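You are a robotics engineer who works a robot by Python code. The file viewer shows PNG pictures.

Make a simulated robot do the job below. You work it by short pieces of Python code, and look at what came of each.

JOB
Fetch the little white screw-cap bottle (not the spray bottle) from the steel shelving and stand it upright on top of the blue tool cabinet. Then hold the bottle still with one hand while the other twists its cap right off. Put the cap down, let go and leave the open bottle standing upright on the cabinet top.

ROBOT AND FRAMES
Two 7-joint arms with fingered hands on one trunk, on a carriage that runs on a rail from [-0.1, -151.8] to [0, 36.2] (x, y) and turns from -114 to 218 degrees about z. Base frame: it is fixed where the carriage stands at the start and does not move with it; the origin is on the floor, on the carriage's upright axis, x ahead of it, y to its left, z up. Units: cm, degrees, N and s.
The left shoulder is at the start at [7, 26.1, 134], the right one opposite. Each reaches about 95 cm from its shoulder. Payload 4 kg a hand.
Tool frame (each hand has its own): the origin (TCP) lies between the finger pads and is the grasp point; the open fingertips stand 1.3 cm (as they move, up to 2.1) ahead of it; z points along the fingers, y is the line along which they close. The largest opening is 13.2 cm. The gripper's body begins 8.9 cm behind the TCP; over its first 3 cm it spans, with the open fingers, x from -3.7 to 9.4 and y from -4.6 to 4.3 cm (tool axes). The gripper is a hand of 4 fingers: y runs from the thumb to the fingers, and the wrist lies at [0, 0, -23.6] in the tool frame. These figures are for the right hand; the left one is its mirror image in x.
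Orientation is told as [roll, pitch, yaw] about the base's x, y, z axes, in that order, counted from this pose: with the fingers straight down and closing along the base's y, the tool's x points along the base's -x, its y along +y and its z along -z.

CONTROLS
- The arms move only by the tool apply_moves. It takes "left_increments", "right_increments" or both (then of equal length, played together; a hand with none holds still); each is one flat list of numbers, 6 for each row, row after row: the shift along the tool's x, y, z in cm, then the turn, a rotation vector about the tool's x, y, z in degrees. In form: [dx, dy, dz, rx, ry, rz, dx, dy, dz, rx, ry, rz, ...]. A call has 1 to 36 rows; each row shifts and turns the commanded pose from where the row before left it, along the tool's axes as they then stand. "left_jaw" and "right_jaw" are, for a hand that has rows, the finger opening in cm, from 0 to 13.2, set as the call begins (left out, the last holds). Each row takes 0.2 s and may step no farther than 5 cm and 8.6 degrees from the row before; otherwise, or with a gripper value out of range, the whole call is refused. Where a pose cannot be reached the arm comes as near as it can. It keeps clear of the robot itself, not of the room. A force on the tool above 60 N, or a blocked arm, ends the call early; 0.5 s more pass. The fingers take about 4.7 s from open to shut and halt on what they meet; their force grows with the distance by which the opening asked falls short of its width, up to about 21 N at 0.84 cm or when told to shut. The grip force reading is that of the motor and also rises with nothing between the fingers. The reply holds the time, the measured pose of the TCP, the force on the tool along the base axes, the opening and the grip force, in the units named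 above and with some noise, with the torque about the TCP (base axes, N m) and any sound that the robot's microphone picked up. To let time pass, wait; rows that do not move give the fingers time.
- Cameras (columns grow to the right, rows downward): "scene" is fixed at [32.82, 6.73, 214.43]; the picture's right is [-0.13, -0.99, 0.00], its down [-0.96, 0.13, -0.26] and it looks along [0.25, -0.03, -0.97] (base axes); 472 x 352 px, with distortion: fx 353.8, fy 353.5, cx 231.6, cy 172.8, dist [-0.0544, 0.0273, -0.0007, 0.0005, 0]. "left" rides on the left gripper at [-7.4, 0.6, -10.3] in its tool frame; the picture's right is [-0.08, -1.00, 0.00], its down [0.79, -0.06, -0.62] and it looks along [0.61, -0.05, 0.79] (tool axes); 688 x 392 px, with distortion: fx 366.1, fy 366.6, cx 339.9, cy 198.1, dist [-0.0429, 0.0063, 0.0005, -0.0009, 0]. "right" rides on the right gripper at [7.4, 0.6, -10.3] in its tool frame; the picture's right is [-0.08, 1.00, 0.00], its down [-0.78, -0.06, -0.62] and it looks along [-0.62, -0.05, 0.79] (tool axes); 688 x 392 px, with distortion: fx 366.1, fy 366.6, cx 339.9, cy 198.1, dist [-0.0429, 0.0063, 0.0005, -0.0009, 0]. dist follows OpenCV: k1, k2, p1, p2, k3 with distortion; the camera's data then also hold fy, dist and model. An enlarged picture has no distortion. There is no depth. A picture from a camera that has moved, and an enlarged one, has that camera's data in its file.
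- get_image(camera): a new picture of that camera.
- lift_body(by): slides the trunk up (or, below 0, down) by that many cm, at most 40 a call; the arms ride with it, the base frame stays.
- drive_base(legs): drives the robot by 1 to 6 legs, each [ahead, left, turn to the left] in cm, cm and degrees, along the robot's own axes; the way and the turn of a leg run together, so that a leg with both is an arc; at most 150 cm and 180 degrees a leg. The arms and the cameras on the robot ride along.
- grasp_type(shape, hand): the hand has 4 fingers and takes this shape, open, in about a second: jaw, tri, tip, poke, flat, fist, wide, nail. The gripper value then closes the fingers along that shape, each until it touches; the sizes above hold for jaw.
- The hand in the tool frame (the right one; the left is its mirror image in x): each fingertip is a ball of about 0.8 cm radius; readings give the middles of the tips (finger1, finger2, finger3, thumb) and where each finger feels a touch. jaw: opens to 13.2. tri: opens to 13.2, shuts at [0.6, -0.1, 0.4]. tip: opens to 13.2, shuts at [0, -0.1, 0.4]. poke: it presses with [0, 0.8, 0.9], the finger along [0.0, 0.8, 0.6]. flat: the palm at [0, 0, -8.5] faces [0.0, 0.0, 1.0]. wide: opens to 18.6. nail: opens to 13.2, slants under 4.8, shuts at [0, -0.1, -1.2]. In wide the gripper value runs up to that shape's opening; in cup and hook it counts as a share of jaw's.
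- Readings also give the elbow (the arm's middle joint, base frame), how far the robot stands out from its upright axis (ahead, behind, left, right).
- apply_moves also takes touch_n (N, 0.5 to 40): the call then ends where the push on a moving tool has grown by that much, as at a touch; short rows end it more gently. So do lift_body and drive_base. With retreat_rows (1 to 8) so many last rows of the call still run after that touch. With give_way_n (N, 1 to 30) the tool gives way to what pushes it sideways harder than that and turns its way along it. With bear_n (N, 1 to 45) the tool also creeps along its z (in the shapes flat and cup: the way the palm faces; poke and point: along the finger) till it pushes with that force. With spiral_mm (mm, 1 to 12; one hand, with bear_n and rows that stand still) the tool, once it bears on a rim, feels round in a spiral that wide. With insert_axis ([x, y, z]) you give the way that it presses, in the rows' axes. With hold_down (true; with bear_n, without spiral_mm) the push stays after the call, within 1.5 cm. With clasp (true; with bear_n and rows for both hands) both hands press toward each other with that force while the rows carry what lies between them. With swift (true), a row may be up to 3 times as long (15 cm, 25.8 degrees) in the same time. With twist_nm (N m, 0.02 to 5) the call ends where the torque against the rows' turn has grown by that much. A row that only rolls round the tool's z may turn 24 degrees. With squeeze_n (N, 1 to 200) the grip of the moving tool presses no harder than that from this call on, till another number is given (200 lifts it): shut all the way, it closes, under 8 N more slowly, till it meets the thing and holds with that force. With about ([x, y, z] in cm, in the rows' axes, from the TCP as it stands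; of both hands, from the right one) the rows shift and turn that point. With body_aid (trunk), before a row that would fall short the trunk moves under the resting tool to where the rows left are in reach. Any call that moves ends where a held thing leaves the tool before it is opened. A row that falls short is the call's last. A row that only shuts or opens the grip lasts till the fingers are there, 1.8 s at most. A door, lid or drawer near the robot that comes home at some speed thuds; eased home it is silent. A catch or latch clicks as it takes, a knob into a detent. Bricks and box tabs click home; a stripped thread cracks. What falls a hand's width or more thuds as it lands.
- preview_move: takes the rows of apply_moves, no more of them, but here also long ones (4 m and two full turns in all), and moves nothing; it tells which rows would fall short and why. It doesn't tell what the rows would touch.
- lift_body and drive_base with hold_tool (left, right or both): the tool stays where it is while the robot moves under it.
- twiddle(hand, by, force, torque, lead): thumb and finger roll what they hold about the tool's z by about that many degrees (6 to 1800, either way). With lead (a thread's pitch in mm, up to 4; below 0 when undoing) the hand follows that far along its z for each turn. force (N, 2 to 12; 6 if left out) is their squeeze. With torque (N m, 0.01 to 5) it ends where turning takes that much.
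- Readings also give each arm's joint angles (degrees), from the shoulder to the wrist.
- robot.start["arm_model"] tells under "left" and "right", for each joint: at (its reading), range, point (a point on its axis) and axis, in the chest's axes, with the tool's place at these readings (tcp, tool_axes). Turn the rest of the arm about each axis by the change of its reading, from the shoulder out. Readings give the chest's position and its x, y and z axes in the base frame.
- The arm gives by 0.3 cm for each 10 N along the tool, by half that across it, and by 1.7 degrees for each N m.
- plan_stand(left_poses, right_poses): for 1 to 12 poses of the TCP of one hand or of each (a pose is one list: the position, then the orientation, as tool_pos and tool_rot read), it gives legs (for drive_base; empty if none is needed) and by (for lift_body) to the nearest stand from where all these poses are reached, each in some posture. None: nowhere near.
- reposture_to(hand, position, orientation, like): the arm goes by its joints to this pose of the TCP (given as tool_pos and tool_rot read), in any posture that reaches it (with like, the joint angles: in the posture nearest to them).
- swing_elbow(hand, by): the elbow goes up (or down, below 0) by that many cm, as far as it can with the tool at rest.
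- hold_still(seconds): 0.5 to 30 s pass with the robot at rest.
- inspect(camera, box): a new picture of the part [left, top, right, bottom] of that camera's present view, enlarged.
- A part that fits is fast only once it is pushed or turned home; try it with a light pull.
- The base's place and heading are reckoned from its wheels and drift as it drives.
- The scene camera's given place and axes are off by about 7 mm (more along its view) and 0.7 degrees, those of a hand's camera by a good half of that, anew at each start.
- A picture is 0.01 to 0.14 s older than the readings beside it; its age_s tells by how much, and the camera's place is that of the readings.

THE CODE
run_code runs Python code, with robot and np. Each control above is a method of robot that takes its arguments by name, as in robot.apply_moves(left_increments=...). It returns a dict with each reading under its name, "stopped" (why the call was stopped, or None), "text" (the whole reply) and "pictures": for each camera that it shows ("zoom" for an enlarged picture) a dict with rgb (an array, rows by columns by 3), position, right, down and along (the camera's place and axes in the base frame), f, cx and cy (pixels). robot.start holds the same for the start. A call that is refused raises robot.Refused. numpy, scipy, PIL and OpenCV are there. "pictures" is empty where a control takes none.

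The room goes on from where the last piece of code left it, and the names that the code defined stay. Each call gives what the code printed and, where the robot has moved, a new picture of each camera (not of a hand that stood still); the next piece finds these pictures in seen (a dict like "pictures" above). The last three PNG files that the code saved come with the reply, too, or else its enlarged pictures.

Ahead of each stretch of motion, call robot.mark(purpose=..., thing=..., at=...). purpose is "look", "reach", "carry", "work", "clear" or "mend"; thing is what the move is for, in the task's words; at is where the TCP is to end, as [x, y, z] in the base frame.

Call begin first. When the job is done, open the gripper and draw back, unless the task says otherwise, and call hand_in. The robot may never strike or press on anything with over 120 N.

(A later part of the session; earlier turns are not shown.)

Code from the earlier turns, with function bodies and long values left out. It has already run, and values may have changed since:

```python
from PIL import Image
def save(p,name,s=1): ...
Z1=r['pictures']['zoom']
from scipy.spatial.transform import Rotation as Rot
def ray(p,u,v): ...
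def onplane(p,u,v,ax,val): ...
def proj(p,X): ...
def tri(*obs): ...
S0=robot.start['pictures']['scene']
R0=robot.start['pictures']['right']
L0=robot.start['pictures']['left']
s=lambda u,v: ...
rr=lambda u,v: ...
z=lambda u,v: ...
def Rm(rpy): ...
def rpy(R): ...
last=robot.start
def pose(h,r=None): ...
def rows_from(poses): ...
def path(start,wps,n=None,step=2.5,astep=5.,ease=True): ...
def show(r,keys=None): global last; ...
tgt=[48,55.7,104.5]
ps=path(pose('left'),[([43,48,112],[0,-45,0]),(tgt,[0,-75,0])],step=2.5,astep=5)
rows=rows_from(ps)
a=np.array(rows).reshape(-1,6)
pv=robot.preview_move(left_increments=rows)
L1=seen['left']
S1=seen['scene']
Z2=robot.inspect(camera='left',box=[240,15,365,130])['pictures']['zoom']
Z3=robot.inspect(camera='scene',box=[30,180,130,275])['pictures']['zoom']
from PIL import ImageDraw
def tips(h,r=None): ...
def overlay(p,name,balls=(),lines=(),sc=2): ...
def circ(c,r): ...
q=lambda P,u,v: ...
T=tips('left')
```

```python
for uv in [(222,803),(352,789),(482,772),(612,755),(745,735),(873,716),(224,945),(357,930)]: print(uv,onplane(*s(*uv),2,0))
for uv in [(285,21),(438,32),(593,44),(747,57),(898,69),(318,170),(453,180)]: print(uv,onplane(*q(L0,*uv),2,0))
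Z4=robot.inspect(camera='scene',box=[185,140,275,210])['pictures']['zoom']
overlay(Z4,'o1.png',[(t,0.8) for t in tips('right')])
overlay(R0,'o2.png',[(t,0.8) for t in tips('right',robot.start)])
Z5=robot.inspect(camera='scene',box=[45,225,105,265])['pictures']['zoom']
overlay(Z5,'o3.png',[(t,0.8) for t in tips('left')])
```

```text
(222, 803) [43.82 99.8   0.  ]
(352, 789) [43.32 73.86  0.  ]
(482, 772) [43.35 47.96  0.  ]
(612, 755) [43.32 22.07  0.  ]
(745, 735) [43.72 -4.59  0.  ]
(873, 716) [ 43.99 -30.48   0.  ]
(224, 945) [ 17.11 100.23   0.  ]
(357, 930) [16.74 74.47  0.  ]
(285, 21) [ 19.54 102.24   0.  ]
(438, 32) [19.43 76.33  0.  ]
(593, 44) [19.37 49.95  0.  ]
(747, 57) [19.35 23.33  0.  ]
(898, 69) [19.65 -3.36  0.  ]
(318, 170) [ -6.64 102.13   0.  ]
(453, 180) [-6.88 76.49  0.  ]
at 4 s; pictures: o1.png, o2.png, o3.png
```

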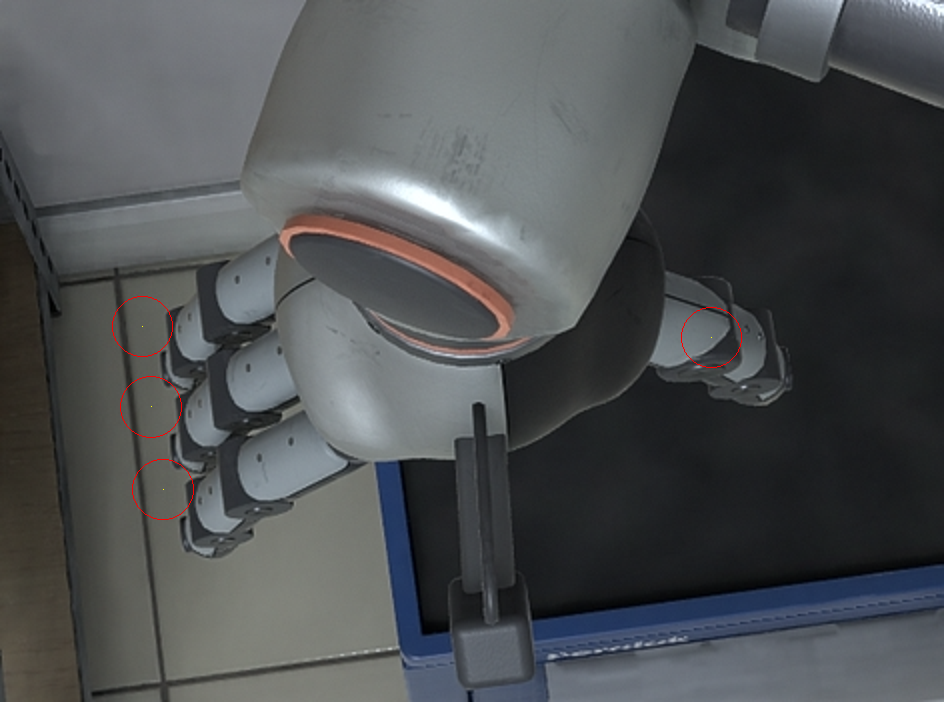

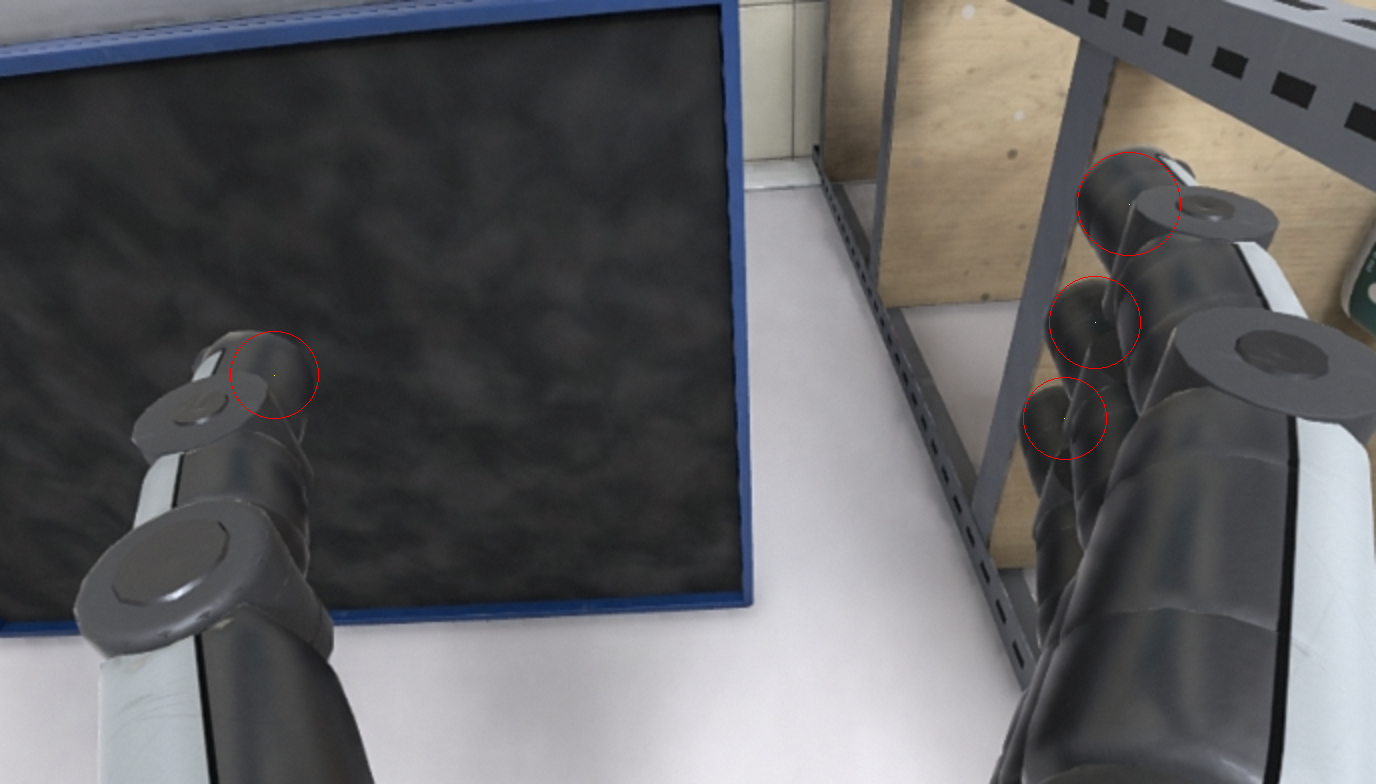

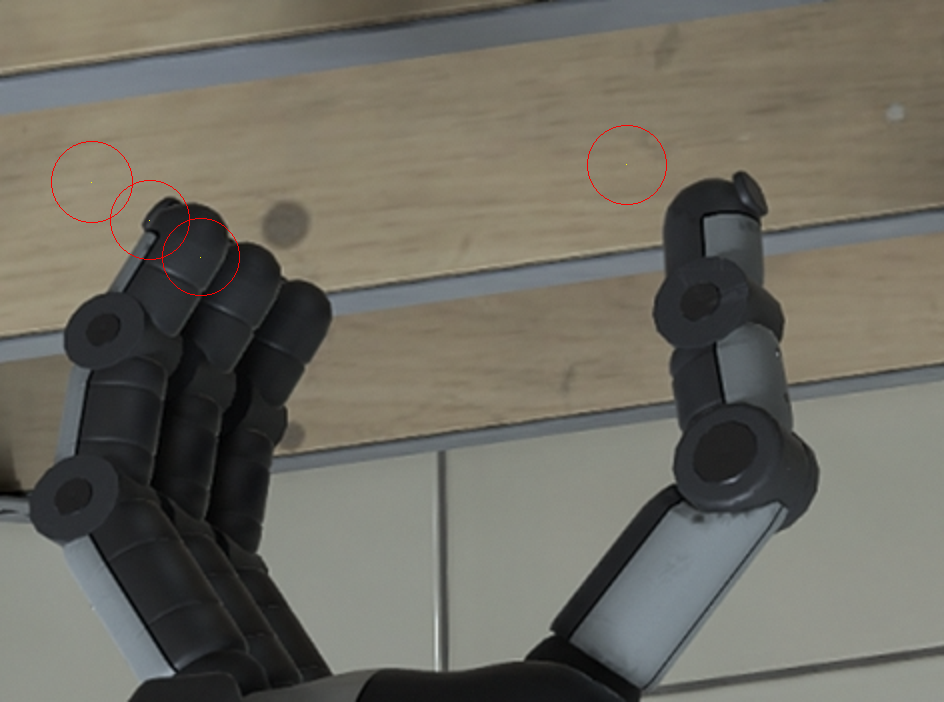

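```python
from scipy.optimize import least_squares
for P in (S0,S1,Z1,Z3,Z4,Z5): P['cam']='scene'
for P in (L0,L1,Z2): P['cam']='left'
R0['cam']='right'
CAL={'scene':np.zeros(6),'left':np.zeros(6),'right':np.zeros(6)}
def fix(P,cam=None,cal=None):
    c=(cal or CAL)[cam or P['cam']]
    A=np.stack([P['right'],P['down'],P['along']],1)
    B=A@Rot.from_rotvec(np.radians(c[3:])).as_matrix()
    Q=dict(P); Q['position']=np.array(P['position'])+A@c[:3]; Q['right'],Q['down'],Q['along']=B.T
    return Q
r1=last
known=[]  # (obs, X, sigma_cm)
for P,T,uvs,sg in [(Z5,tips('left',r1),[(188,242),(241,281),(293,318),(708,222)],0.12),(Z4,tips('right',r1),[(213,527),(204,445),(194,364),(759,373)],0.15),
   (L1,tips('left',r1),[(377,215),(398,336),(417,432),(928,374)],0.08),(R0,tips('right',robot.start),[(1135,200),(1094,324),(1062,427),(258,380)],0.1),(L0,tips('left',robot.start),[(208,208),(250,328),(283,428),(1066,385)],0.1)]:
    for X,uv in zip(T,uvs): known.append((q(P,*uv),X,sg))
tiles=[(s(222,803),1,3),(s(352,789),1,2),(s(482,772),1,1),(s(612,755),1,0),(s(745,735),1,-1),(s(873,716),1,-2),(s(224,945),0,3),(s(357,930),0,2),(q(Z4,164,683),2,0),(q(Z4,117,275),3,0),
 (q(L0,285,21),0,3),(q(L0,438,32),0,2),(q(L0,593,44),0,1),(q(L0,747,57),0,0),(q(L0,898,69),0,-1),(q(L0,318,170),-1,3),(q(L0,453,180),-1,2),(q(L0,466,299),-2,2),(q(L0,590,307),-2,1),(q(L0,711,315),-2,0),(q(L0,589,402),-3,1),(q(L0,699,408),-3,0),(rr(793,3),2,0)]
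free={'cap':[q(Z2,676,113),z(350,277)],'wire':[q(L1,80,208),q(Z3,63,261)],'cabFL':[s(623,259),rr(753,605)],'spot':[q(L1,842,687),q(Z5,896,113)]}
def res_ob(ob,X,cal):
    P,u,v=ob; Q=fix(P,cal=cal); o,r=ray(Q,u,v); d=X-o; e=d-r*(d@r); return np.array([e@Q['right'],e@Q['down'],e@Q['along']])
def solve():
    names=list(free); X0=np.concatenate([tri(*free[n])[0] for n in names])
    def f(x):
        cal={'scene':x[:6],'left':x[6:12],'right':x[12:18]}; g=x[18:22]; out=[]
        out+=list(x[:6]/[.6,.6,1,.6,.6,.6])+list(x[6:12]/[.3,.3,.45,.35,.35,.35])+list(x[12:18]/[.3,.3,.45,.35,.35,.35])
        for ob,X,sg in known: out+=list(res_ob(ob,X,cal)/sg)
        c,s_=np.cos(g[3]),np.sin(g[3])
        for ob,i,j in tiles: out+=list(res_ob(ob,np.array([g[0]+g[2]*(c*i-s_*j),g[1]+g[2]*(s_*i+c*j),0]),cal)/0.5)
        for k,n in enumerate(names):
            X=x[22+3*k:25+3*k]
            for ob in free[n]: out+=list(res_ob(ob,X,cal)/(0.05+0.001*np.linalg.norm(X-ob[0]['position'])))
        return np.array(out)
    so=least_squares(f,np.r_[np.zeros(18),19,23.5,26.2,0,X0]); x=so.x
    sd=np.sqrt(np.diag(np.linalg.inv(so.jac.T@so.jac)))
    CAL.update(scene=x[:6],left=x[6:12],right=x[12:18]); print(CAL,x[18:22],'cost',so.cost,len(so.fun),np.abs(so.fun).max())
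    out={}
    for k,n in enumerate(names): out[n]=x[22+3*k:25+3*k]; print(n,out[n],sd[22+3*k:25+3*k],[round(float(np.linalg.norm(res_ob(ob,out[n],CAL))),2) for ob in free[n]])
    return out
pts=solve()
F=fix(Z2); cap=pts['cap']
rc=np.linalg.norm(onplane(*q(F,577,120),2,cap[2])-onplane(*q(F,776,120),2,cap[2]))/2
a=onplane(*q(F,510,320),0,cap[0]);b=onplane(*q(F,846,330),0,cap[0]); rb=abs(a[1]-b[1])/2
print('cap r',rc,'body r',rb,a,b)
print('cap bottom',onplane(*q(F,678,247),0,cap[0]-rc),'base',onplane(*q(F,680,732),0,cap[0]-rb+0.2),'shoulder',onplane(*q(F,680,400),0,cap[0]-rb))
zb=onplane(*q(F,680,732),0,cap[0]-rb+0.2)[2]
print('shelf edge',onplane(*q(fix(L1),650,384),2,zb),onplane(*q(fix(Z3),470,308),2,zb))
print('spray',onplane(*q(fix(L1),775,165),2,zb),onplane(*q(fix(L1),840,203),2,zb))
```

```text
{'scene': array([-0.8 , -1.09, -0.3 , -0.14, -0.28,  0.19]), 'left': array([ 0.24, -0.28,  0.22, -0.25, -0.06, -0.51]), 'right': array([ 0.06,  0.03,  0.28,  0.52,  0.33, -0.01])} [18.4  23.95 26.18 -0.  ] cost 426.59892359577805 171 22.960802826902814
cap [ 62.97  58.21 101.53] [0.22 0.09 0.17] [0.05, 0.26]
wire [59.33 75.6  97.07] [0.24 0.27 0.27] [0.03, 0.17]
cabFL [98.5   8.29 97.41] [0.52 0.19 0.54] [0.05, 0.02]
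spot [47.28 49.84 91.98] [0.12 0.11 0.34] [0.75, 4.47]
cap r 0.9579021844099295 body r 1.7481217555441582 [62.97 60.   99.15] [62.97 56.5  99.37]
cap bottom [ 62.01  58.16 100.73] base [61.42 58.12 95.07] shoulder [61.22 58.08 99.58]
shelf edge [55.03 55.99 95.07] [54.87 57.93 95.07]
spray [67.48 51.16 95.07] [65.24 48.54 95.07]
at 4 s; pictures: none, as the robot has not moved
```

```python
del free['spot']
pts=solve()
def bottle_meas():
    F=fix(Z2); cap=pts['cap']
    rc=np.linalg.norm(onplane(*q(F,577,120),2,cap[2])-onplane(*q(F,776,120),2,cap[2]))/2
    a=onplane(*q(F,510,320),0,cap[0]);b=onplane(*q(F,846,330),0,cap[0]); rb=abs(a[1]-b[1])/2
    print('cap r',rc,'body r',rb,a,b)
    print('cap bottom',onplane(*q(F,678,247),0,cap[0]-rc),'base',onplane(*q(F,680,732),0,cap[0]-rb+0.2),'shoulder',onplane(*q(F,680,400),0,cap[0]-rb))
    zb=onplane(*q(F,680,732),0,cap[0]-rb+0.2)[2]
    print('shelf edge',onplane(*q(fix(L1),650,384),2,zb),onplane(*q(fix(Z3),470,308),2,zb))
    print('spray',onplane(*q(fix(L1),775,165),2,zb),onplane(*q(fix(L1),840,203),2,zb))
bottle_meas()
Sf=fix(S0);Rf=fix(R0)
s2=lambda u,v:(Sf,(u+.5)/3-.5,(v+.5)/3-.5)
print('post foot',onplane(*s2(585,708),2,0),onplane(*q(Rf,818,152),2,0))
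h=pts['cabFL'][2]
for uv in [(623,259),(1150,194),(1247,535)]: print(onplane(*s2(*uv),2,h))
print('cab near left inner',tri(q(fix(Z4),422,634),q(Rf,722,5)))
```

```text
{'scene': array([-0.74, -0.1 , -0.73,  0.54, -0.32,  0.26]), 'left': array([ 0.38, -0.08, -0.26, -0.03, -0.07, -0.18]), 'right': array([ 0.09, -0.06,  0.29,  0.11,  0.24,  0.  ])} [19.5  23.7  26.29 -0.  ] cost 13.671805154605362 165 1.5841627749345193
cap [ 63.37  58.15 101.49] [0.22 0.09 0.17] [0.0, 0.01]
wire [59.79 76.18 96.83] [0.25 0.28 0.27] [0.01, 0.05]
cabFL [99.52  8.24 97.1 ] [0.53 0.19 0.55] [0.05, 0.02]
cap r 0.9892195911680848 body r 1.8084405376997559 [63.37 59.96 99.03] [63.37 56.34 99.23]
cap bottom [ 62.38  58.06 100.64] base [61.76 58.04 94.8 ] shoulder [61.56 57.98 99.44]
shelf edge [55.12 55.87 94.8 ] [55.4  58.18 94.8 ]
spray [68.   50.82 94.8 ] [65.64 48.13 94.8 ]
post foot [55.57 28.28  0.  ] [97.64 28.49  0.  ]
[99.52  8.28 97.1 ]
[ 99.68 -59.19  97.1 ]
[ 54.4  -59.15  97.1 ]
cab near left inner (array([54.87,  7.54, 96.55]), [0.014762195313960226, 0.014762195313955782])
at 4 s; pictures: none, as the robot has not moved
```

```python
tgt=[57.5,58.1,100.2]
robot.mark(purpose='reach',thing='little white screw-cap bottle',at=[63.0,58.15,98.5])
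r=robot.grasp_type(shape='tip',hand='left'); last=r; print(r['left_fingertips'],r['stopped'])
ps=path(pose('left'),[([53,57.6,101.9],[0,-75,0]),(tgt,[0,-75,0])],n=11)
r=robot.apply_moves(left_increments=rows_from(ps),left_jaw=6.5); show(r)
```

```text
[[-2.32, 10.06, -0.94], [-0.01, 7.41, 0.52], [2.35, 9.97, -1.0], [-0.01, -7.2, 0.52]] None
t: 7.2
left_tool_pos: [57.58, 58.18, 100.17]
left_tool_rot: [-0.3, -75.1, 0.5]
left_ft_force: [-0.6, 0.3, 0.5]
left_ft_torque: [0.04, 0.01, -0.01]
left_gripper_width: 6.53
left_gripper_force: 0.0
left_shape: tip
left_fingertips: [[-2.31, 10.25, -1.19], [-0.06, 4.05, 0.46], [2.29, 10.15, -1.19], [0.0, -4.29, 0.37]]
left_joint angles: [-7.2, 24.7, 33.2, 88.2, -99.4, 36.5, -148.5]
left_elbow: [5.57, 43.31, 100.79]
right_tool_pos: [55.68, 5.23, 123.91]
right_tool_rot: [0.1, 0.0, 0.0]
right_ft_force: [1.0, 0.1, -0.1]
right_ft_torque: [0.0, -0.01, -0.03]
right_gripper_width: 13.19
right_gripper_force: 0.1
right_shape: jaw
right_fingertips: [[2.23, 7.36, 0.46], [-0.05, 7.44, 0.53], [-2.26, 7.42, 0.5], [0.06, -7.53, 0.4]]
right_joint angles: [110.6, 3.5, -101.4, 65.7, -67.2, 89.6, 150.1]
right_elbow: [42.37, -25.33, 146.59]
left joints allow a turn about the tool's z of: [20.0, -360.0]
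trunk travel left (down, up): [-81.7, 12.3]
robot x, y, heading: [-0.14, -0.43, 0.2]
stands out: [65.8, 21.9, 69.5, 172.8]
chest position: [-0.06, -0.08, 133.93]
chest axes: [[1.0, 0.0, -0.0001], [0.0, 1.0, 0.0], [0.0001, 0.0, 1.0]]
at 7 s; pictures: scene, left
```

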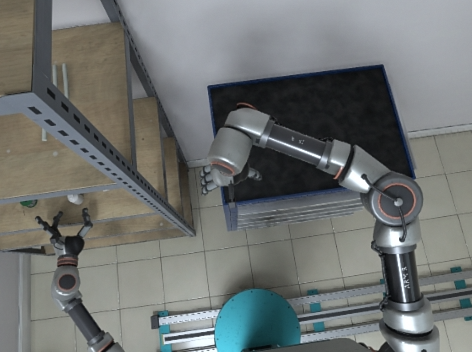

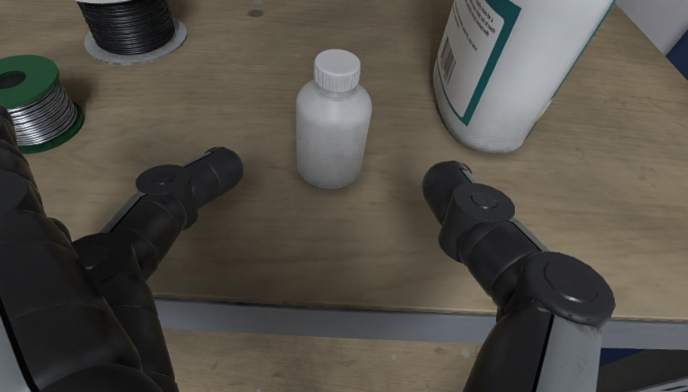

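```python
r2=last; L2=seen['left']; L2['cam']='left'
Z6=robot.inspect(camera='left',box=[200,40,480,205])['pictures']['zoom']; Z6['cam']='left'
Z7=robot.inspect(camera='scene',box=[25,180,115,250])['pictures']['zoom']; Z7['cam']='scene'
def bottle_lines(c,rb=1.81,rc=0.99):
    c=np.array(c); dz=lambda h:c+[0,0,-h]
    return [circ(c,rc),circ(dz(0.85),rc),circ(dz(2.3),rb),circ(dz(6.69),rb-0.2)]
overlay(fix(Z6),'o1.png',[(t,0.8) for t in tips('left')],bottle_lines(pts['cap']))
overlay(fix(Z7),'o2.png',[(t,0.8) for t in tips('left')],bottle_lines(pts['cap']))
```

```text
at 7 s; pictures: o1.png, o2.png
```

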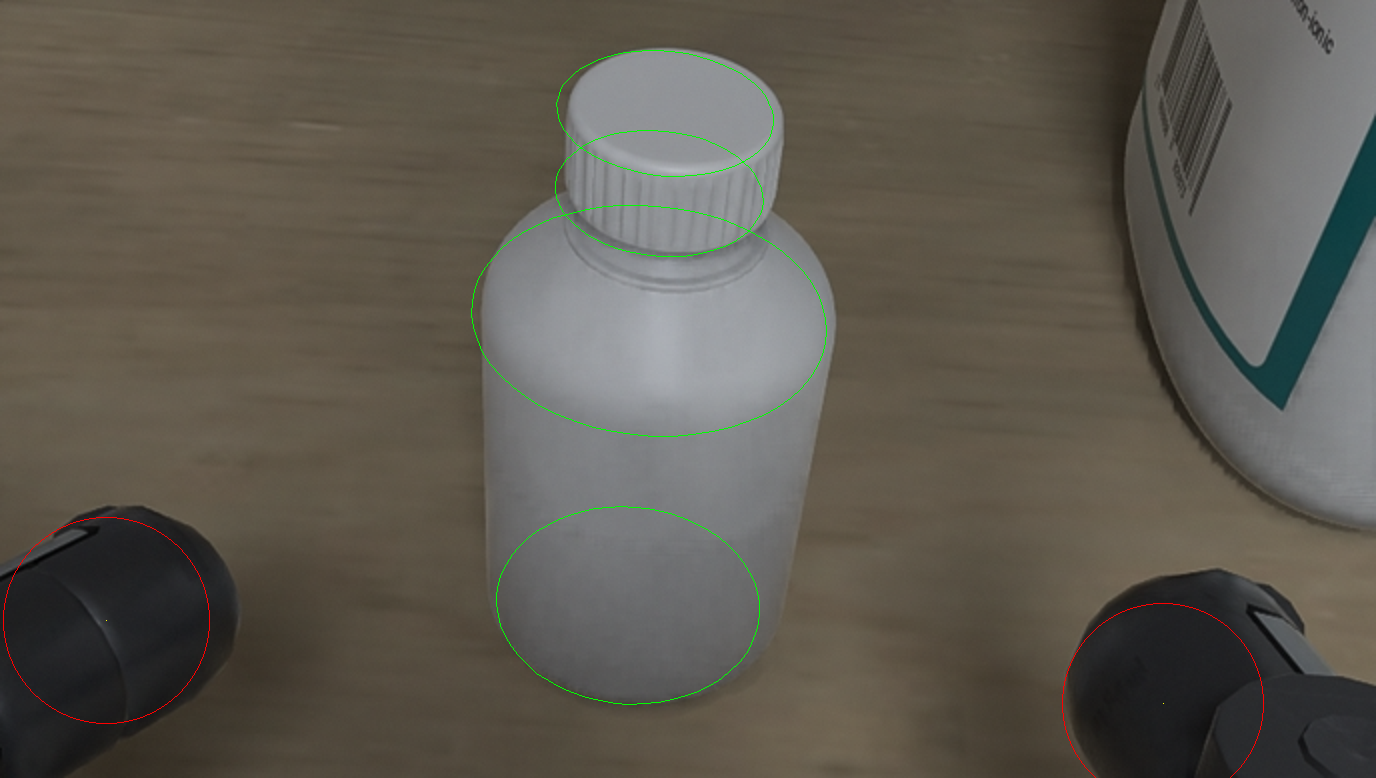

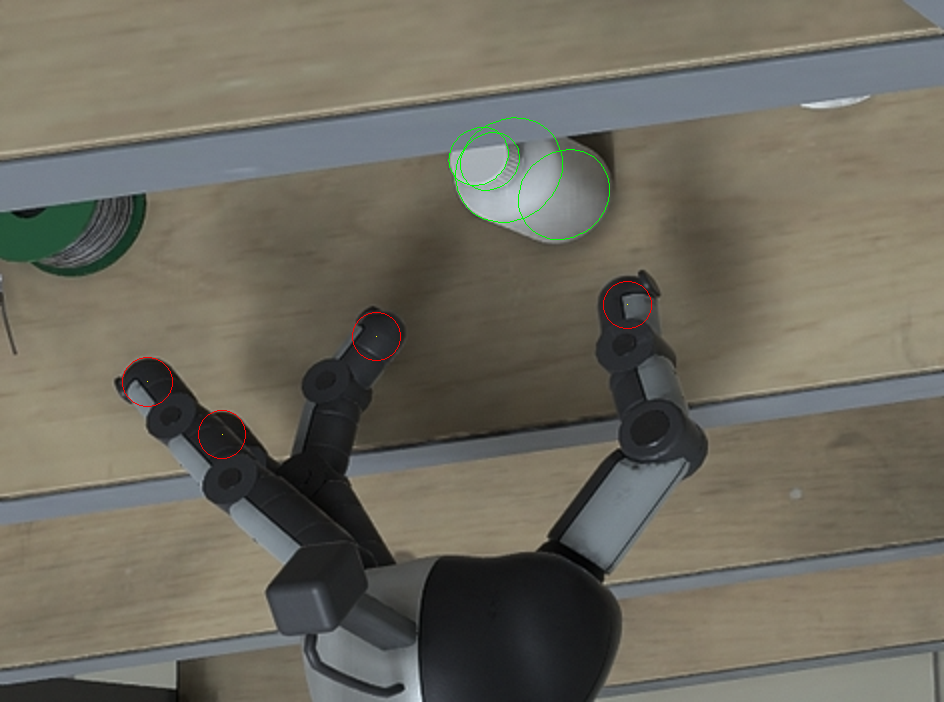

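```python
def brief(r,h='left'):
    global last
    last=r
    print('stopped',r['stopped'],'t',r['t'])
    for k,v in r.items():
        if k in('text','pictures','stopped','t','chest axes','chest position','stands out','robot x, y, heading','trunk travel left (down, up)'): continue
        o='right' if h=='left' else 'left'
        if h!='both' and k.startswith(o): continue
        print(' ',k,v)
tgt=[63.05,58.13,98.45]
robot.mark(purpose='reach',thing='little white screw-cap bottle',at=tgt)
p,R=pose('left'); R=Rm([-0.1,-75.1,0.2])
ps=path((p,R),[(tgt,R)],n=6)
r=robot.apply_moves(left_increments=rows_from(ps),left_jaw=5.2,touch_n=5); brief(r)
if r['stopped'] is None:
    r=robot.apply_moves(left_increments=[0]*6,left_jaw=0,squeeze_n=15); brief(r)
```

```text
stopped None t 9.9
  left_tool_pos [62.98, 58.11, 98.43]
  left_tool_rot [-0.2, -75.1, 0.4]
  left_ft_force [0.2, 0.3, 0.8]
  left_ft_torque [-0.02, 0.02, 0.02]
  left_gripper_width 5.14
  left_gripper_force 0.0
  left_shape tip
  left_fingertips [[-2.33, 10.13, -1.14], [-0.1, 3.33, 0.45], [2.27, 10.19, -1.06], [0.0, -3.47, 0.43]]
  left_joint angles [1.5, 25.0, 28.1, 78.1, -99.0, 34.2, -153.3]
  left_elbow [10.66, 43.2, 100.96]
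  left joints allow a turn about the tool's z of [20.0, -360.0]
stopped None t 11.6
  left_tool_pos [62.98, 58.11, 98.42]
  left_tool_rot [-0.3, -75.1, 0.5]
  left_ft_force [0.3, -0.2, 0.4]
  left_mean force [0.1, -0.02, 0.03]
  left_ft_torque [0.0, 0.01, 0.02]
  left_gripper_width 3.16
  left_gripper_force 15.6
  left_shape tip
  left_fingertips [[-2.35, 9.17, -0.39], [0.05, 2.25, 0.37], [2.28, 9.21, -0.34], [-0.04, -2.42, 0.25]]
  left_touch [None, [0.03, 1.79, 0.31], None, [-0.04, -1.72, 0.12]]
  left_joint angles [1.5, 25.0, 28.1, 78.1, -99.0, 34.1, -153.3]
  left_elbow [10.66, 43.2, 100.96]
  left joints allow a turn about the tool's z of [20.0, -360.0]
at 12 s; pictures: scene, left
```

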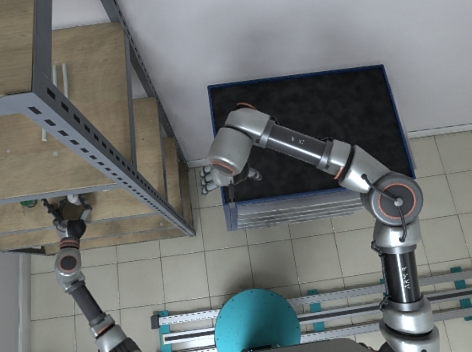

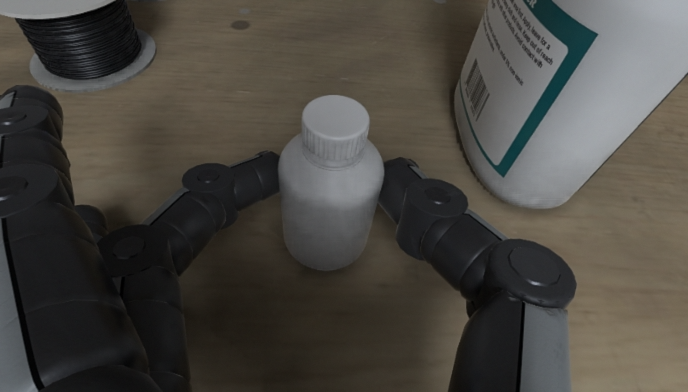

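```python
r3=last
Z8=robot.inspect(camera='left',box=[190,85,480,280])['pictures']['zoom']; Z8['cam']='left'
overlay(fix(Z8),'o1.png',[(t,0.8) for t in tips('left')],bottle_lines(pts['cap']))
pg,Rg=pose('left')
# carry preview
for yaw,pl in [(-45,[66,-12]),(-60,[65,-14]),(-35,[66,-10])]:
    wps=[([61,58,101.5],[0,-75,0]),([50,54,104],[0,-75,-5]),([47,40,106],[0,-75,-20]),([48,20,106],[0,-75,-35]),([56,0,105.5],[0,-75,yaw]),(pl+[103],[0,-75,yaw]),(pl+[99.8],[0,-75,yaw])]
    ps=[pose('left')]+[(np.array(a,float),Rm(b)) for a,b in wps]
    print(yaw,robot.preview_move(left_increments=rows_from(ps))['text'])
for yaw in (-60,-30,0,30,60,90,120,150):
    ps=[pose('right'),(np.array([66,-12,125.]),Rm([0,0,yaw])),(np.array([66,-12,103.]),Rm([0,0,yaw]))]
    print(yaw,robot.preview_move(right_increments=rows_from(ps))['text'][:200])
```

```text
-45 every row is in reach
left fingertips at the last pose, as now bent (base frame): [[72.6, -5.6, 102.2], [67.8, -10.6, 99.8], [71.7, -4.8, 97.8], [64.4, -13.9, 99.8]]
-60 every row is in reach
left fingertips at the last pose, as now bent (base frame): [[73.0, -9.6, 102.2], [67.1, -13.2, 99.8], [72.4, -8.6, 97.8], [63.0, -15.4, 99.8]]
-35 every row is in reach
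left fingertips at the last pose, as now bent (base frame): [[71.4, -2.6, 102.2], [67.5, -8.3, 99.8], [70.4, -1.9, 97.8], [64.8, -12.1, 99.8]]
-60 right hand would fall short: row 1, 2 (row 1: joint 3, 7 at its end (1 is at the shoulder); short by 0.6 cm and 3.0 degrees; another posture of the arm reaches the last pose; with body_aid the robot l
-30 every row is in reach
right fingertips at the last pose, as now bent (base frame): [[67.6, -4.5, 102.5], [69.6, -5.7, 102.5], [71.6, -6.8, 102.5], [62.2, -18.6, 102.7]]
0 every row is in reach
right fingertips at the last pose, as now bent (base frame): [[63.6, -4.7, 102.5], [65.9, -4.7, 102.5], [68.2, -4.7, 102.5], [65.9, -19.6, 102.7]]
30 every row is in reach
right fingertips at the last pose, as now bent (base frame): [[60.2, -6.8, 102.5], [62.2, -5.7, 102.5], [64.2, -4.5, 102.5], [69.7, -18.6, 102.7]]
60 every row is in reach
right fingertips at the last pose, as now bent (base frame): [[58.4, -10.4, 102.5], [59.5, -8.4, 102.5], [60.7, -6.4, 102.5], [72.4, -15.8, 102.7]]
90 every row is in reach
right fingertips at the last pose, as now bent (base frame): [[58.5, -14.4, 102.5], [58.5, -12.1, 102.5], [58.5, -9.8, 102.5], [73.4, -12.1, 102.7]]
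120 every row is in reach
right fingertips at the last pose, as now bent (base frame): [[60.7, -17.8, 102.5], [59.5, -15.8, 102.5], [58.4, -13.8, 102.5], [72.4, -8.3, 102.7]]
150 every row is in reach
right fingertips at the last pose, as now bent (base frame): [[64.2, -19.6, 102.6], [62.2, -18.5, 102.6], [60.2, -17.3, 102.5], [69.7, -5.6, 102.6]]
at 12 s; pictures: scene, o1.png
```

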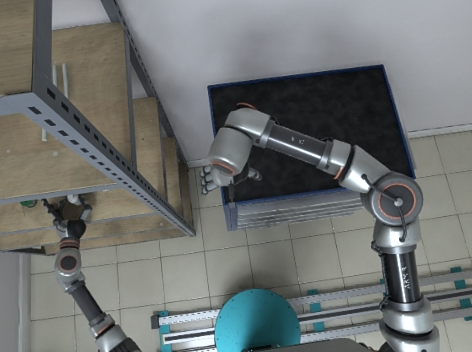

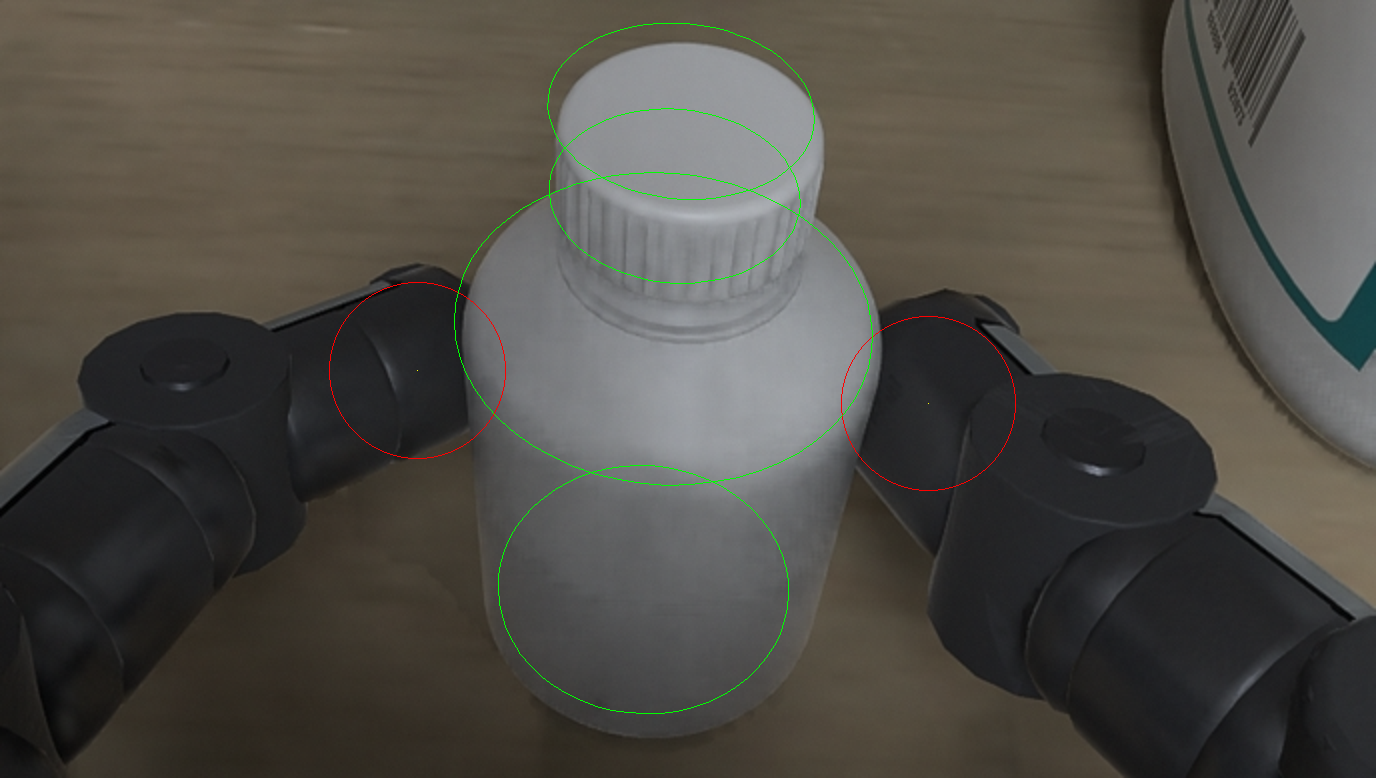

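```python
Rz=lambda a:Rot.from_euler('z',a,degrees=True).as_matrix()
pg,Rg=pose('left',r3)
PL=np.array([66.,-12.])
wps=[([62.3,58.1,100.8],Rg),([55,57,103],Rz(-1)@Rg),([47,51,104],Rz(-6)@Rg),([44,38,104.5],Rz(-18)@Rg),([44.5,20,104.5],Rz(-32)@Rg),([52,2,104.5],Rz(-43)@Rg),([62.5,-9,103.8],Rz(-45)@Rg),([66,-12,102],Rz(-45)@Rg)]
psL=path(pose('left'),wps,n=36,step=2.5,astep=5)
rowsL=rows_from(psL); a=np.array(rowsL).reshape(-1,6); print(np.linalg.norm(a[:,:3],axis=1).round(1),np.linalg.norm(a[:,3:],axis=1).max())
for p,R in psL[::2]: print(p,(p+R@[-2.3,10.2,0.4]))
psR=path(pose('right'),[([66,-12,123],[0,0,90]),([66,-12.5,122],[0,0,179])],n=36)
psR=path(pose('right'),[([61,-4,123.5],[0,0,90]),([66,-12,122],[0,0,180])],n=36)
rowsR=rows_from(psR); a=np.array(rowsR).reshape(-1,6); print(np.linalg.norm(a[:,:3],axis=1).max(),np.linalg.norm(a[:,3:],axis=1).max())
print(robot.preview_move(left_increments=rowsL,right_increments=rowsR)['text'])
```

```text
[1.4 1.2 1.3 1.9 2.3 2.3 2.3 2.7 2.8 2.5 2.6 3.  3.3 3.3 3.2 3.3 3.4 3.4 3.3 3.2 3.2 3.3 3.3 3.2 3.1 2.8 2.7 2.6 2.5 2.4 2.2 2.  1.7 1.6 1.5 1.3] 2.843299531719746
[62.98 58.11 98.42] [ 63.92  68.32 100.53]
[ 62.22  58.1  100.89] [ 63.17  68.3  103.  ]
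[ 59.39  57.8  102.15] [ 60.41  68.   104.26]
[ 54.98  56.99 103.  ] [ 56.1   67.18 105.11]
[ 50.55  54.77 103.6 ] [ 52.09  64.9  105.71]
[ 46.95  50.89 104.01] [ 48.97  60.94 106.11]
[ 45.07  45.61 104.31] [ 48.01  55.43 106.42]
[ 44.03  39.1  104.5 ] [ 47.91  48.58 106.6 ]
[ 44.05  32.58 104.5 ] [ 48.78  41.68 106.61]
[ 44.24  25.87 104.5 ] [ 49.76  34.5  106.61]
[ 44.55  19.34 104.5 ] [ 50.81  27.46 106.61]
[ 46.12  13.06 104.5 ] [ 52.88  20.76 106.61]
[ 48.9    7.21 104.5 ] [ 56.13  14.48 106.61]
[ 51.9    2.16 104.5 ] [ 59.53   9.   106.61]
[ 55.13  -2.01 104.42] [ 62.86   4.72 106.53]
[ 58.62  -5.46 104.2 ] [ 66.43   1.18 106.31]
[ 61.7   -8.26 103.9 ] [ 69.56  -1.69 106.01]
[ 64.11 -10.43 103.19] [ 71.99  -3.88 105.3 ]
[ 66. -12. 102.] [ 73.88  -5.45 104.11]
0.7380761117922653 6.564210857217903
every row is in reach
left fingertips at the last pose, as now bent (base frame): [[72.6, -5.6, 104.4], [67.8, -10.6, 102.0], [71.7, -4.8, 100.0], [64.4, -13.9, 102.0]]
right fingertips at the last pose, as now bent (base frame): [[68.2, -19.5, 121.6], [65.9, -19.5, 121.6], [63.6, -19.5, 121.6], [65.9, -4.6, 121.7]]
at 12 s; pictures: scene
```

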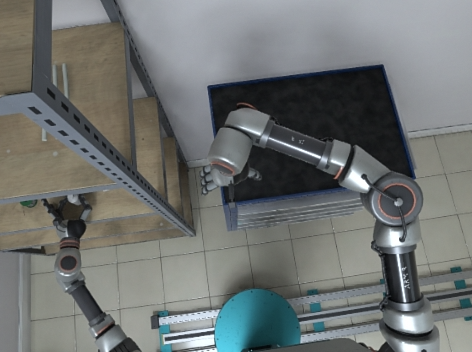

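```python
robot.mark(purpose='carry',thing='little white screw-cap bottle',at=[66,-12,100.1])
r=robot.apply_moves(left_increments=rowsL,right_increments=rowsR); brief(r,'both')
```

```text
stopped stopped in row 3 (left hand): the held thing left the tool; the commanded pose is now the measured one t 12.6
  left_tool_pos [61.31, 58.04, 101.52]
  left_tool_rot [-0.2, -75.1, 0.1]
  left_ft_force [-0.2, -0.5, 0.4]
  left_ft_torque [0.01, 0.02, -0.02]
  left_gripper_width 1.12
  left_gripper_force 0.0
  left_shape tip
  left_fingertips [[-2.29, 9.86, -1.03], [0.0, 1.11, 0.42], [2.32, 9.86, -0.97], [0.0, -1.44, 0.32]]
  left_joint angles [-1.4, 26.8, 30.1, 84.7, -103.0, 36.6, -145.2]
  left_elbow [8.87, 43.96, 101.27]
  right_tool_pos [56.04, 4.22, 123.96]
  right_tool_rot [0.1, 0.0, 7.9]
  right_ft_force [-0.2, 0.2, -0.1]
  right_ft_torque [-0.02, -0.01, -0.01]
  right_gripper_width 13.19
  right_gripper_force 0.1
  right_shape jaw
  right_fingertips [[2.23, 7.36, 0.46], [-0.05, 7.44, 0.53], [-2.26, 7.42, 0.5], [0.06, -7.53, 0.4]]
  right_joint angles [110.1, 4.6, -100.9, 65.7, -67.9, 90.1, 141.4]
  right_elbow [42.5, -26.12, 146.56]
  left joints allow a turn about the tool's z of [30.0, -360.0]
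  right joints allow a turn about the tool's z of [30.0, -310.0]
  heard thud, thud, thud
  stopped in row 3 (left hand) the held thing left the tool; the commanded pose is now the measured one
at 13 s; pictures: scene, right, left
```

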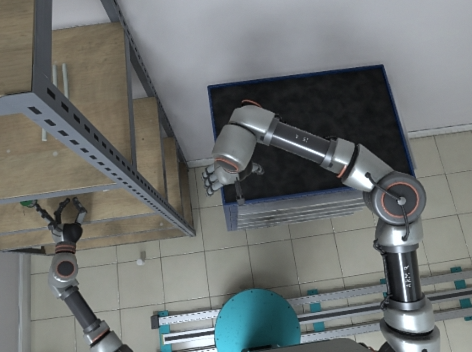

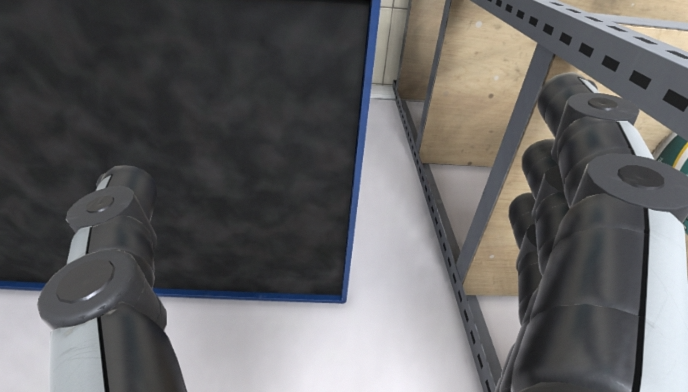

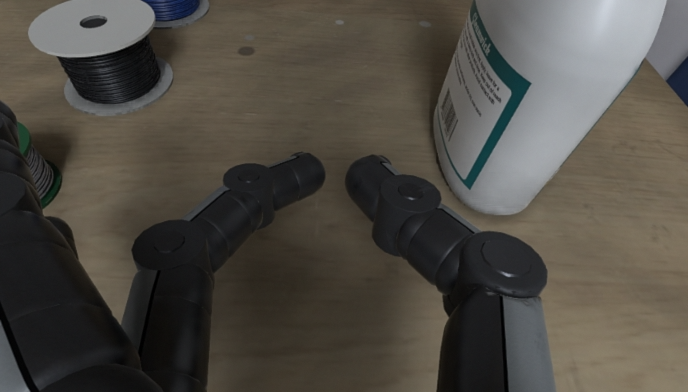

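```python
import time
r=robot.get_image(camera='scene'); save(r['pictures']['scene'],'scene.png',3); print(r.get('t'))
Z9=robot.inspect(camera='scene',box=[100,225,190,295])['pictures']['zoom']; Z9['cam']='scene'; save(Z9,'z1.png',2)
```

```text
None
at 14 s; pictures: scene.png, z1.png
```

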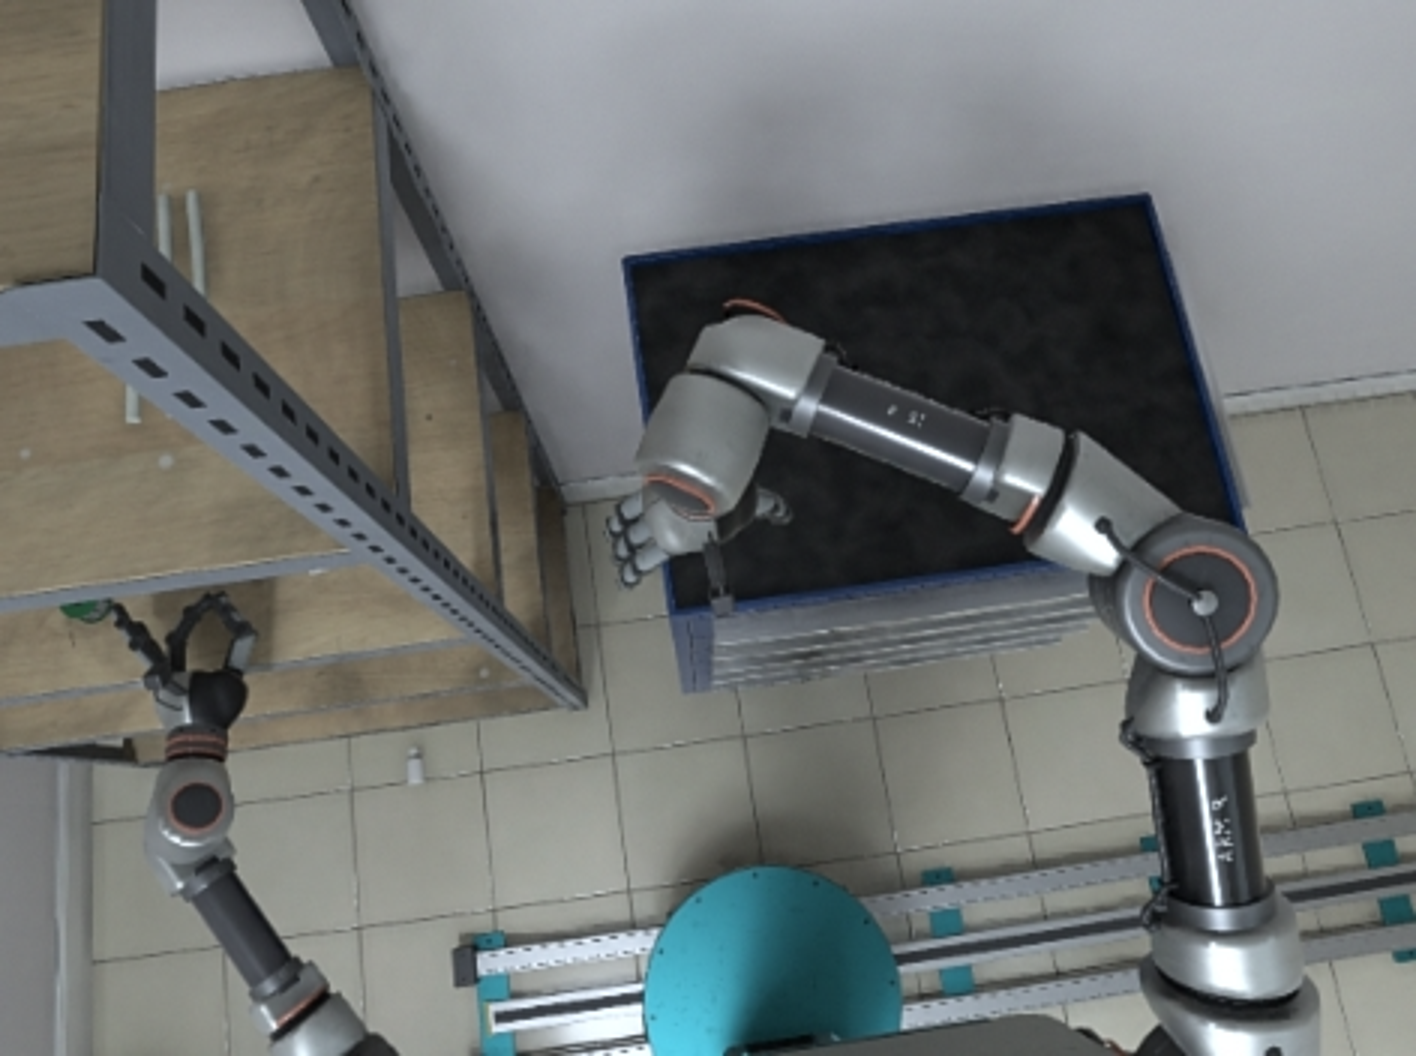

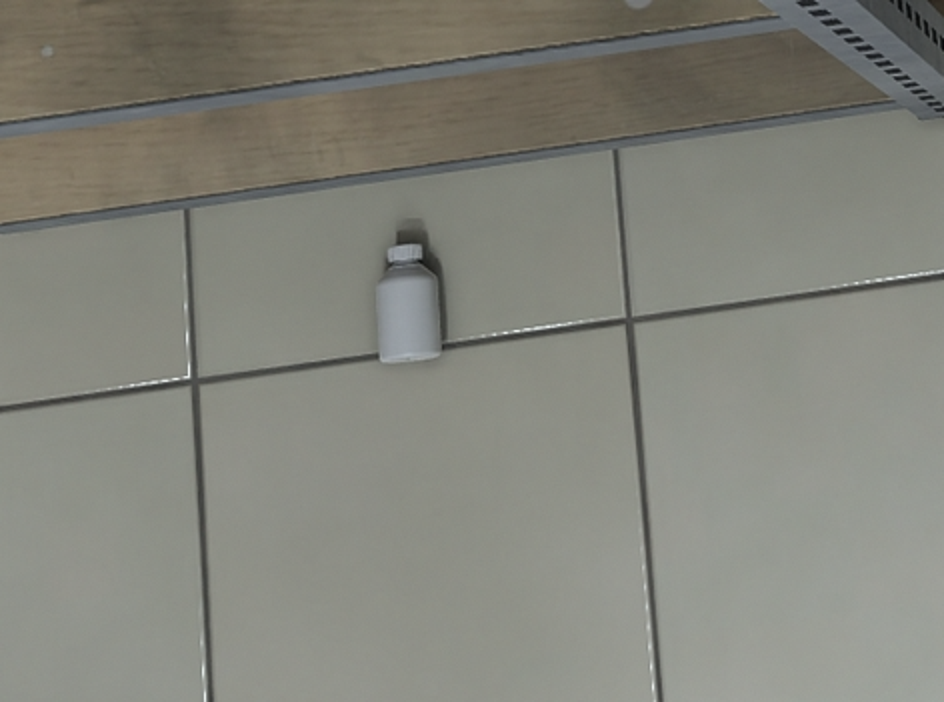

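```python
Z10=robot.inspect(camera='scene',box=[110,235,170,275])['pictures']['zoom']; Z10['cam']='scene'; save(Z10,'z1.png',2)
F=fix(Z9)
top=onplane(*q(F,405,246),2,1.8); bot=onplane(*q(F,411,357),2,1.8)
print(top,bot,np.linalg.norm(top-bot),np.degrees(np.arctan2(*(top-bot)[1::-1])))
print(np.linalg.norm(onplane(*q(F,378,320),2,1.8)-onplane(*q(F,440,317),2,1.8)))
print('in Z10',proj(fix(Z10),[top,bot])*2)
print('shelf1 edge',onplane(*q(F,470,160),0,55.3),onplane(*q(F,470,160),2,8.2),'shelf2 edge',onplane(*q(fix(L1),500,705),0,55.2))
psL=path(pose('left'),[([52,58.5,102],[0,-70,0]),([45.5,62.5,101],[0,-35,-3])],n=14)
psR=path(pose('right'),[([38,-16,124],[0,0,30])],n=14)
rowsL=rows_from(psL);rowsR=rows_from(psR)
for rw in (rowsL,rowsR):
    a=np.array(rw).reshape(-1,6); print(np.linalg.norm(a[:,:3],axis=1).max(),np.linalg.norm(a[:,3:],axis=1).max())
print(robot.preview_move(left_increments=rowsL,right_increments=rowsR)['text'])
print(robot.plan_stand(left_poses=[[48.5,63,2.3,0,10,-4]])['text'])
```

```text
[51.65 62.63  1.8 ] [45.1 62.7  1.8] 6.5467864883644316 -0.5837471279472799
3.7174289824613913
in Z10 [[440.9  265.75]
 [450.36 440.77]]
shelf1 edge [55.3  56.39 10.18] [55.52 56.86  8.2 ] shelf2 edge [55.2  66.28 50.88]
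2.0562258141715586 5.02071222791382
2.529204787749211 2.062748973178034
every row is in reach
left fingertips at the last pose, as now bent (base frame): [[47.7, 71.5, 102.7], [45.9, 62.9, 100.7], [43.9, 71.7, 100.1], [45.7, 61.5, 100.8]]
right fingertips at the last pose, as now bent (base frame): [[32.4, -10.7, 123.5], [34.4, -9.5, 123.5], [36.4, -8.4, 123.5], [41.8, -22.5, 123.6]]
legs: [[0.0, 15.02, 0.0]]
by: -80.0
at 14 s; pictures: scene, left, z1.png
```

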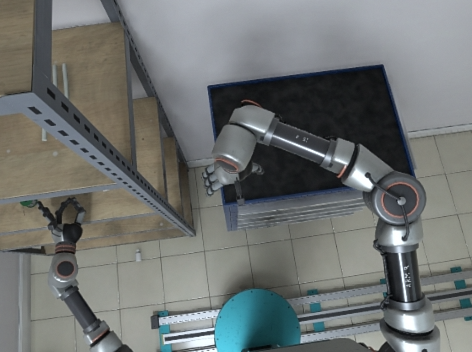

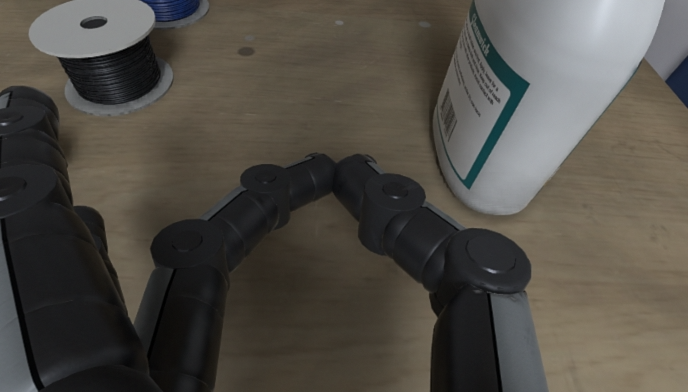

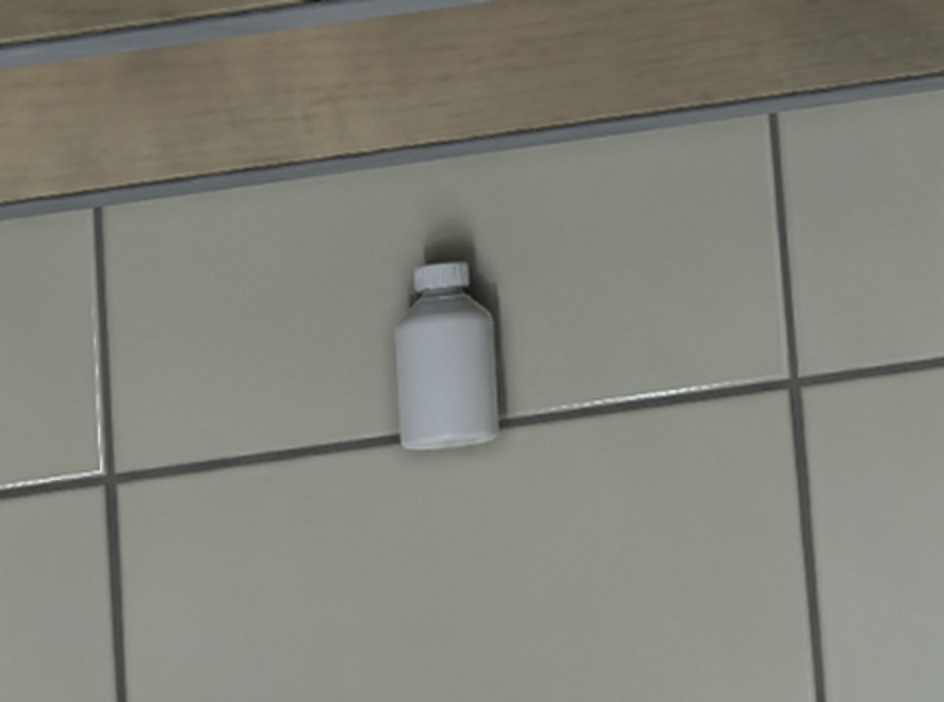

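```python
robot.mark(purpose='mend',thing='little white screw-cap bottle (fallen to the floor)',at=[45.5,62.5,21])
r=robot.apply_moves(left_increments=rowsL,right_increments=rowsR,left_jaw=7.0); brief(r,'both'); print(r['stands out'])
```

```text
stopped None t 17.1
  left_tool_pos [45.61, 62.31, 101.05]
  left_tool_rot [0.2, -35.0, -2.9]
  left_ft_force [0.2, 0.3, 0.5]
  left_ft_torque [0.01, -0.02, 0.0]
  left_gripper_width 7.03
  left_gripper_force 0.1
  left_shape tip
  left_fingertips [[-2.21, 10.09, -1.08], [0.0, 4.31, 0.52], [2.34, 10.07, -1.1], [-0.01, -4.53, 0.36]]
  left_joint angles [-24.1, 51.1, 40.9, 97.5, -111.7, 70.6, -111.9]
  left_elbow [0.4, 56.51, 112.98]
  right_tool_pos [38.12, -15.9, 124.19]
  right_tool_rot [-0.1, -0.3, 29.8]
  right_ft_force [0.1, 0.3, -0.3]
  right_ft_torque [-0.01, 0.02, 0.02]
  right_gripper_width 13.19
  right_gripper_force 0.0
  right_shape jaw
  right_fingertips [[2.23, 7.36, 0.46], [-0.05, 7.44, 0.53], [-2.26, 7.42, 0.5], [0.06, -7.53, 0.4]]
  right_joint angles [114.7, 42.5, -95.1, 120.2, -68.8, 90.9, 137.3]
  right_elbow [33.81, -49.2, 146.16]
  left joints allow a turn about the tool's z of [60.0, -330.0]
  right joints allow a turn about the tool's z of [40.0, -310.0]
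[48.6, 21.9, 74.0, 172.8]
at 17 s; pictures: scene, right, left
```

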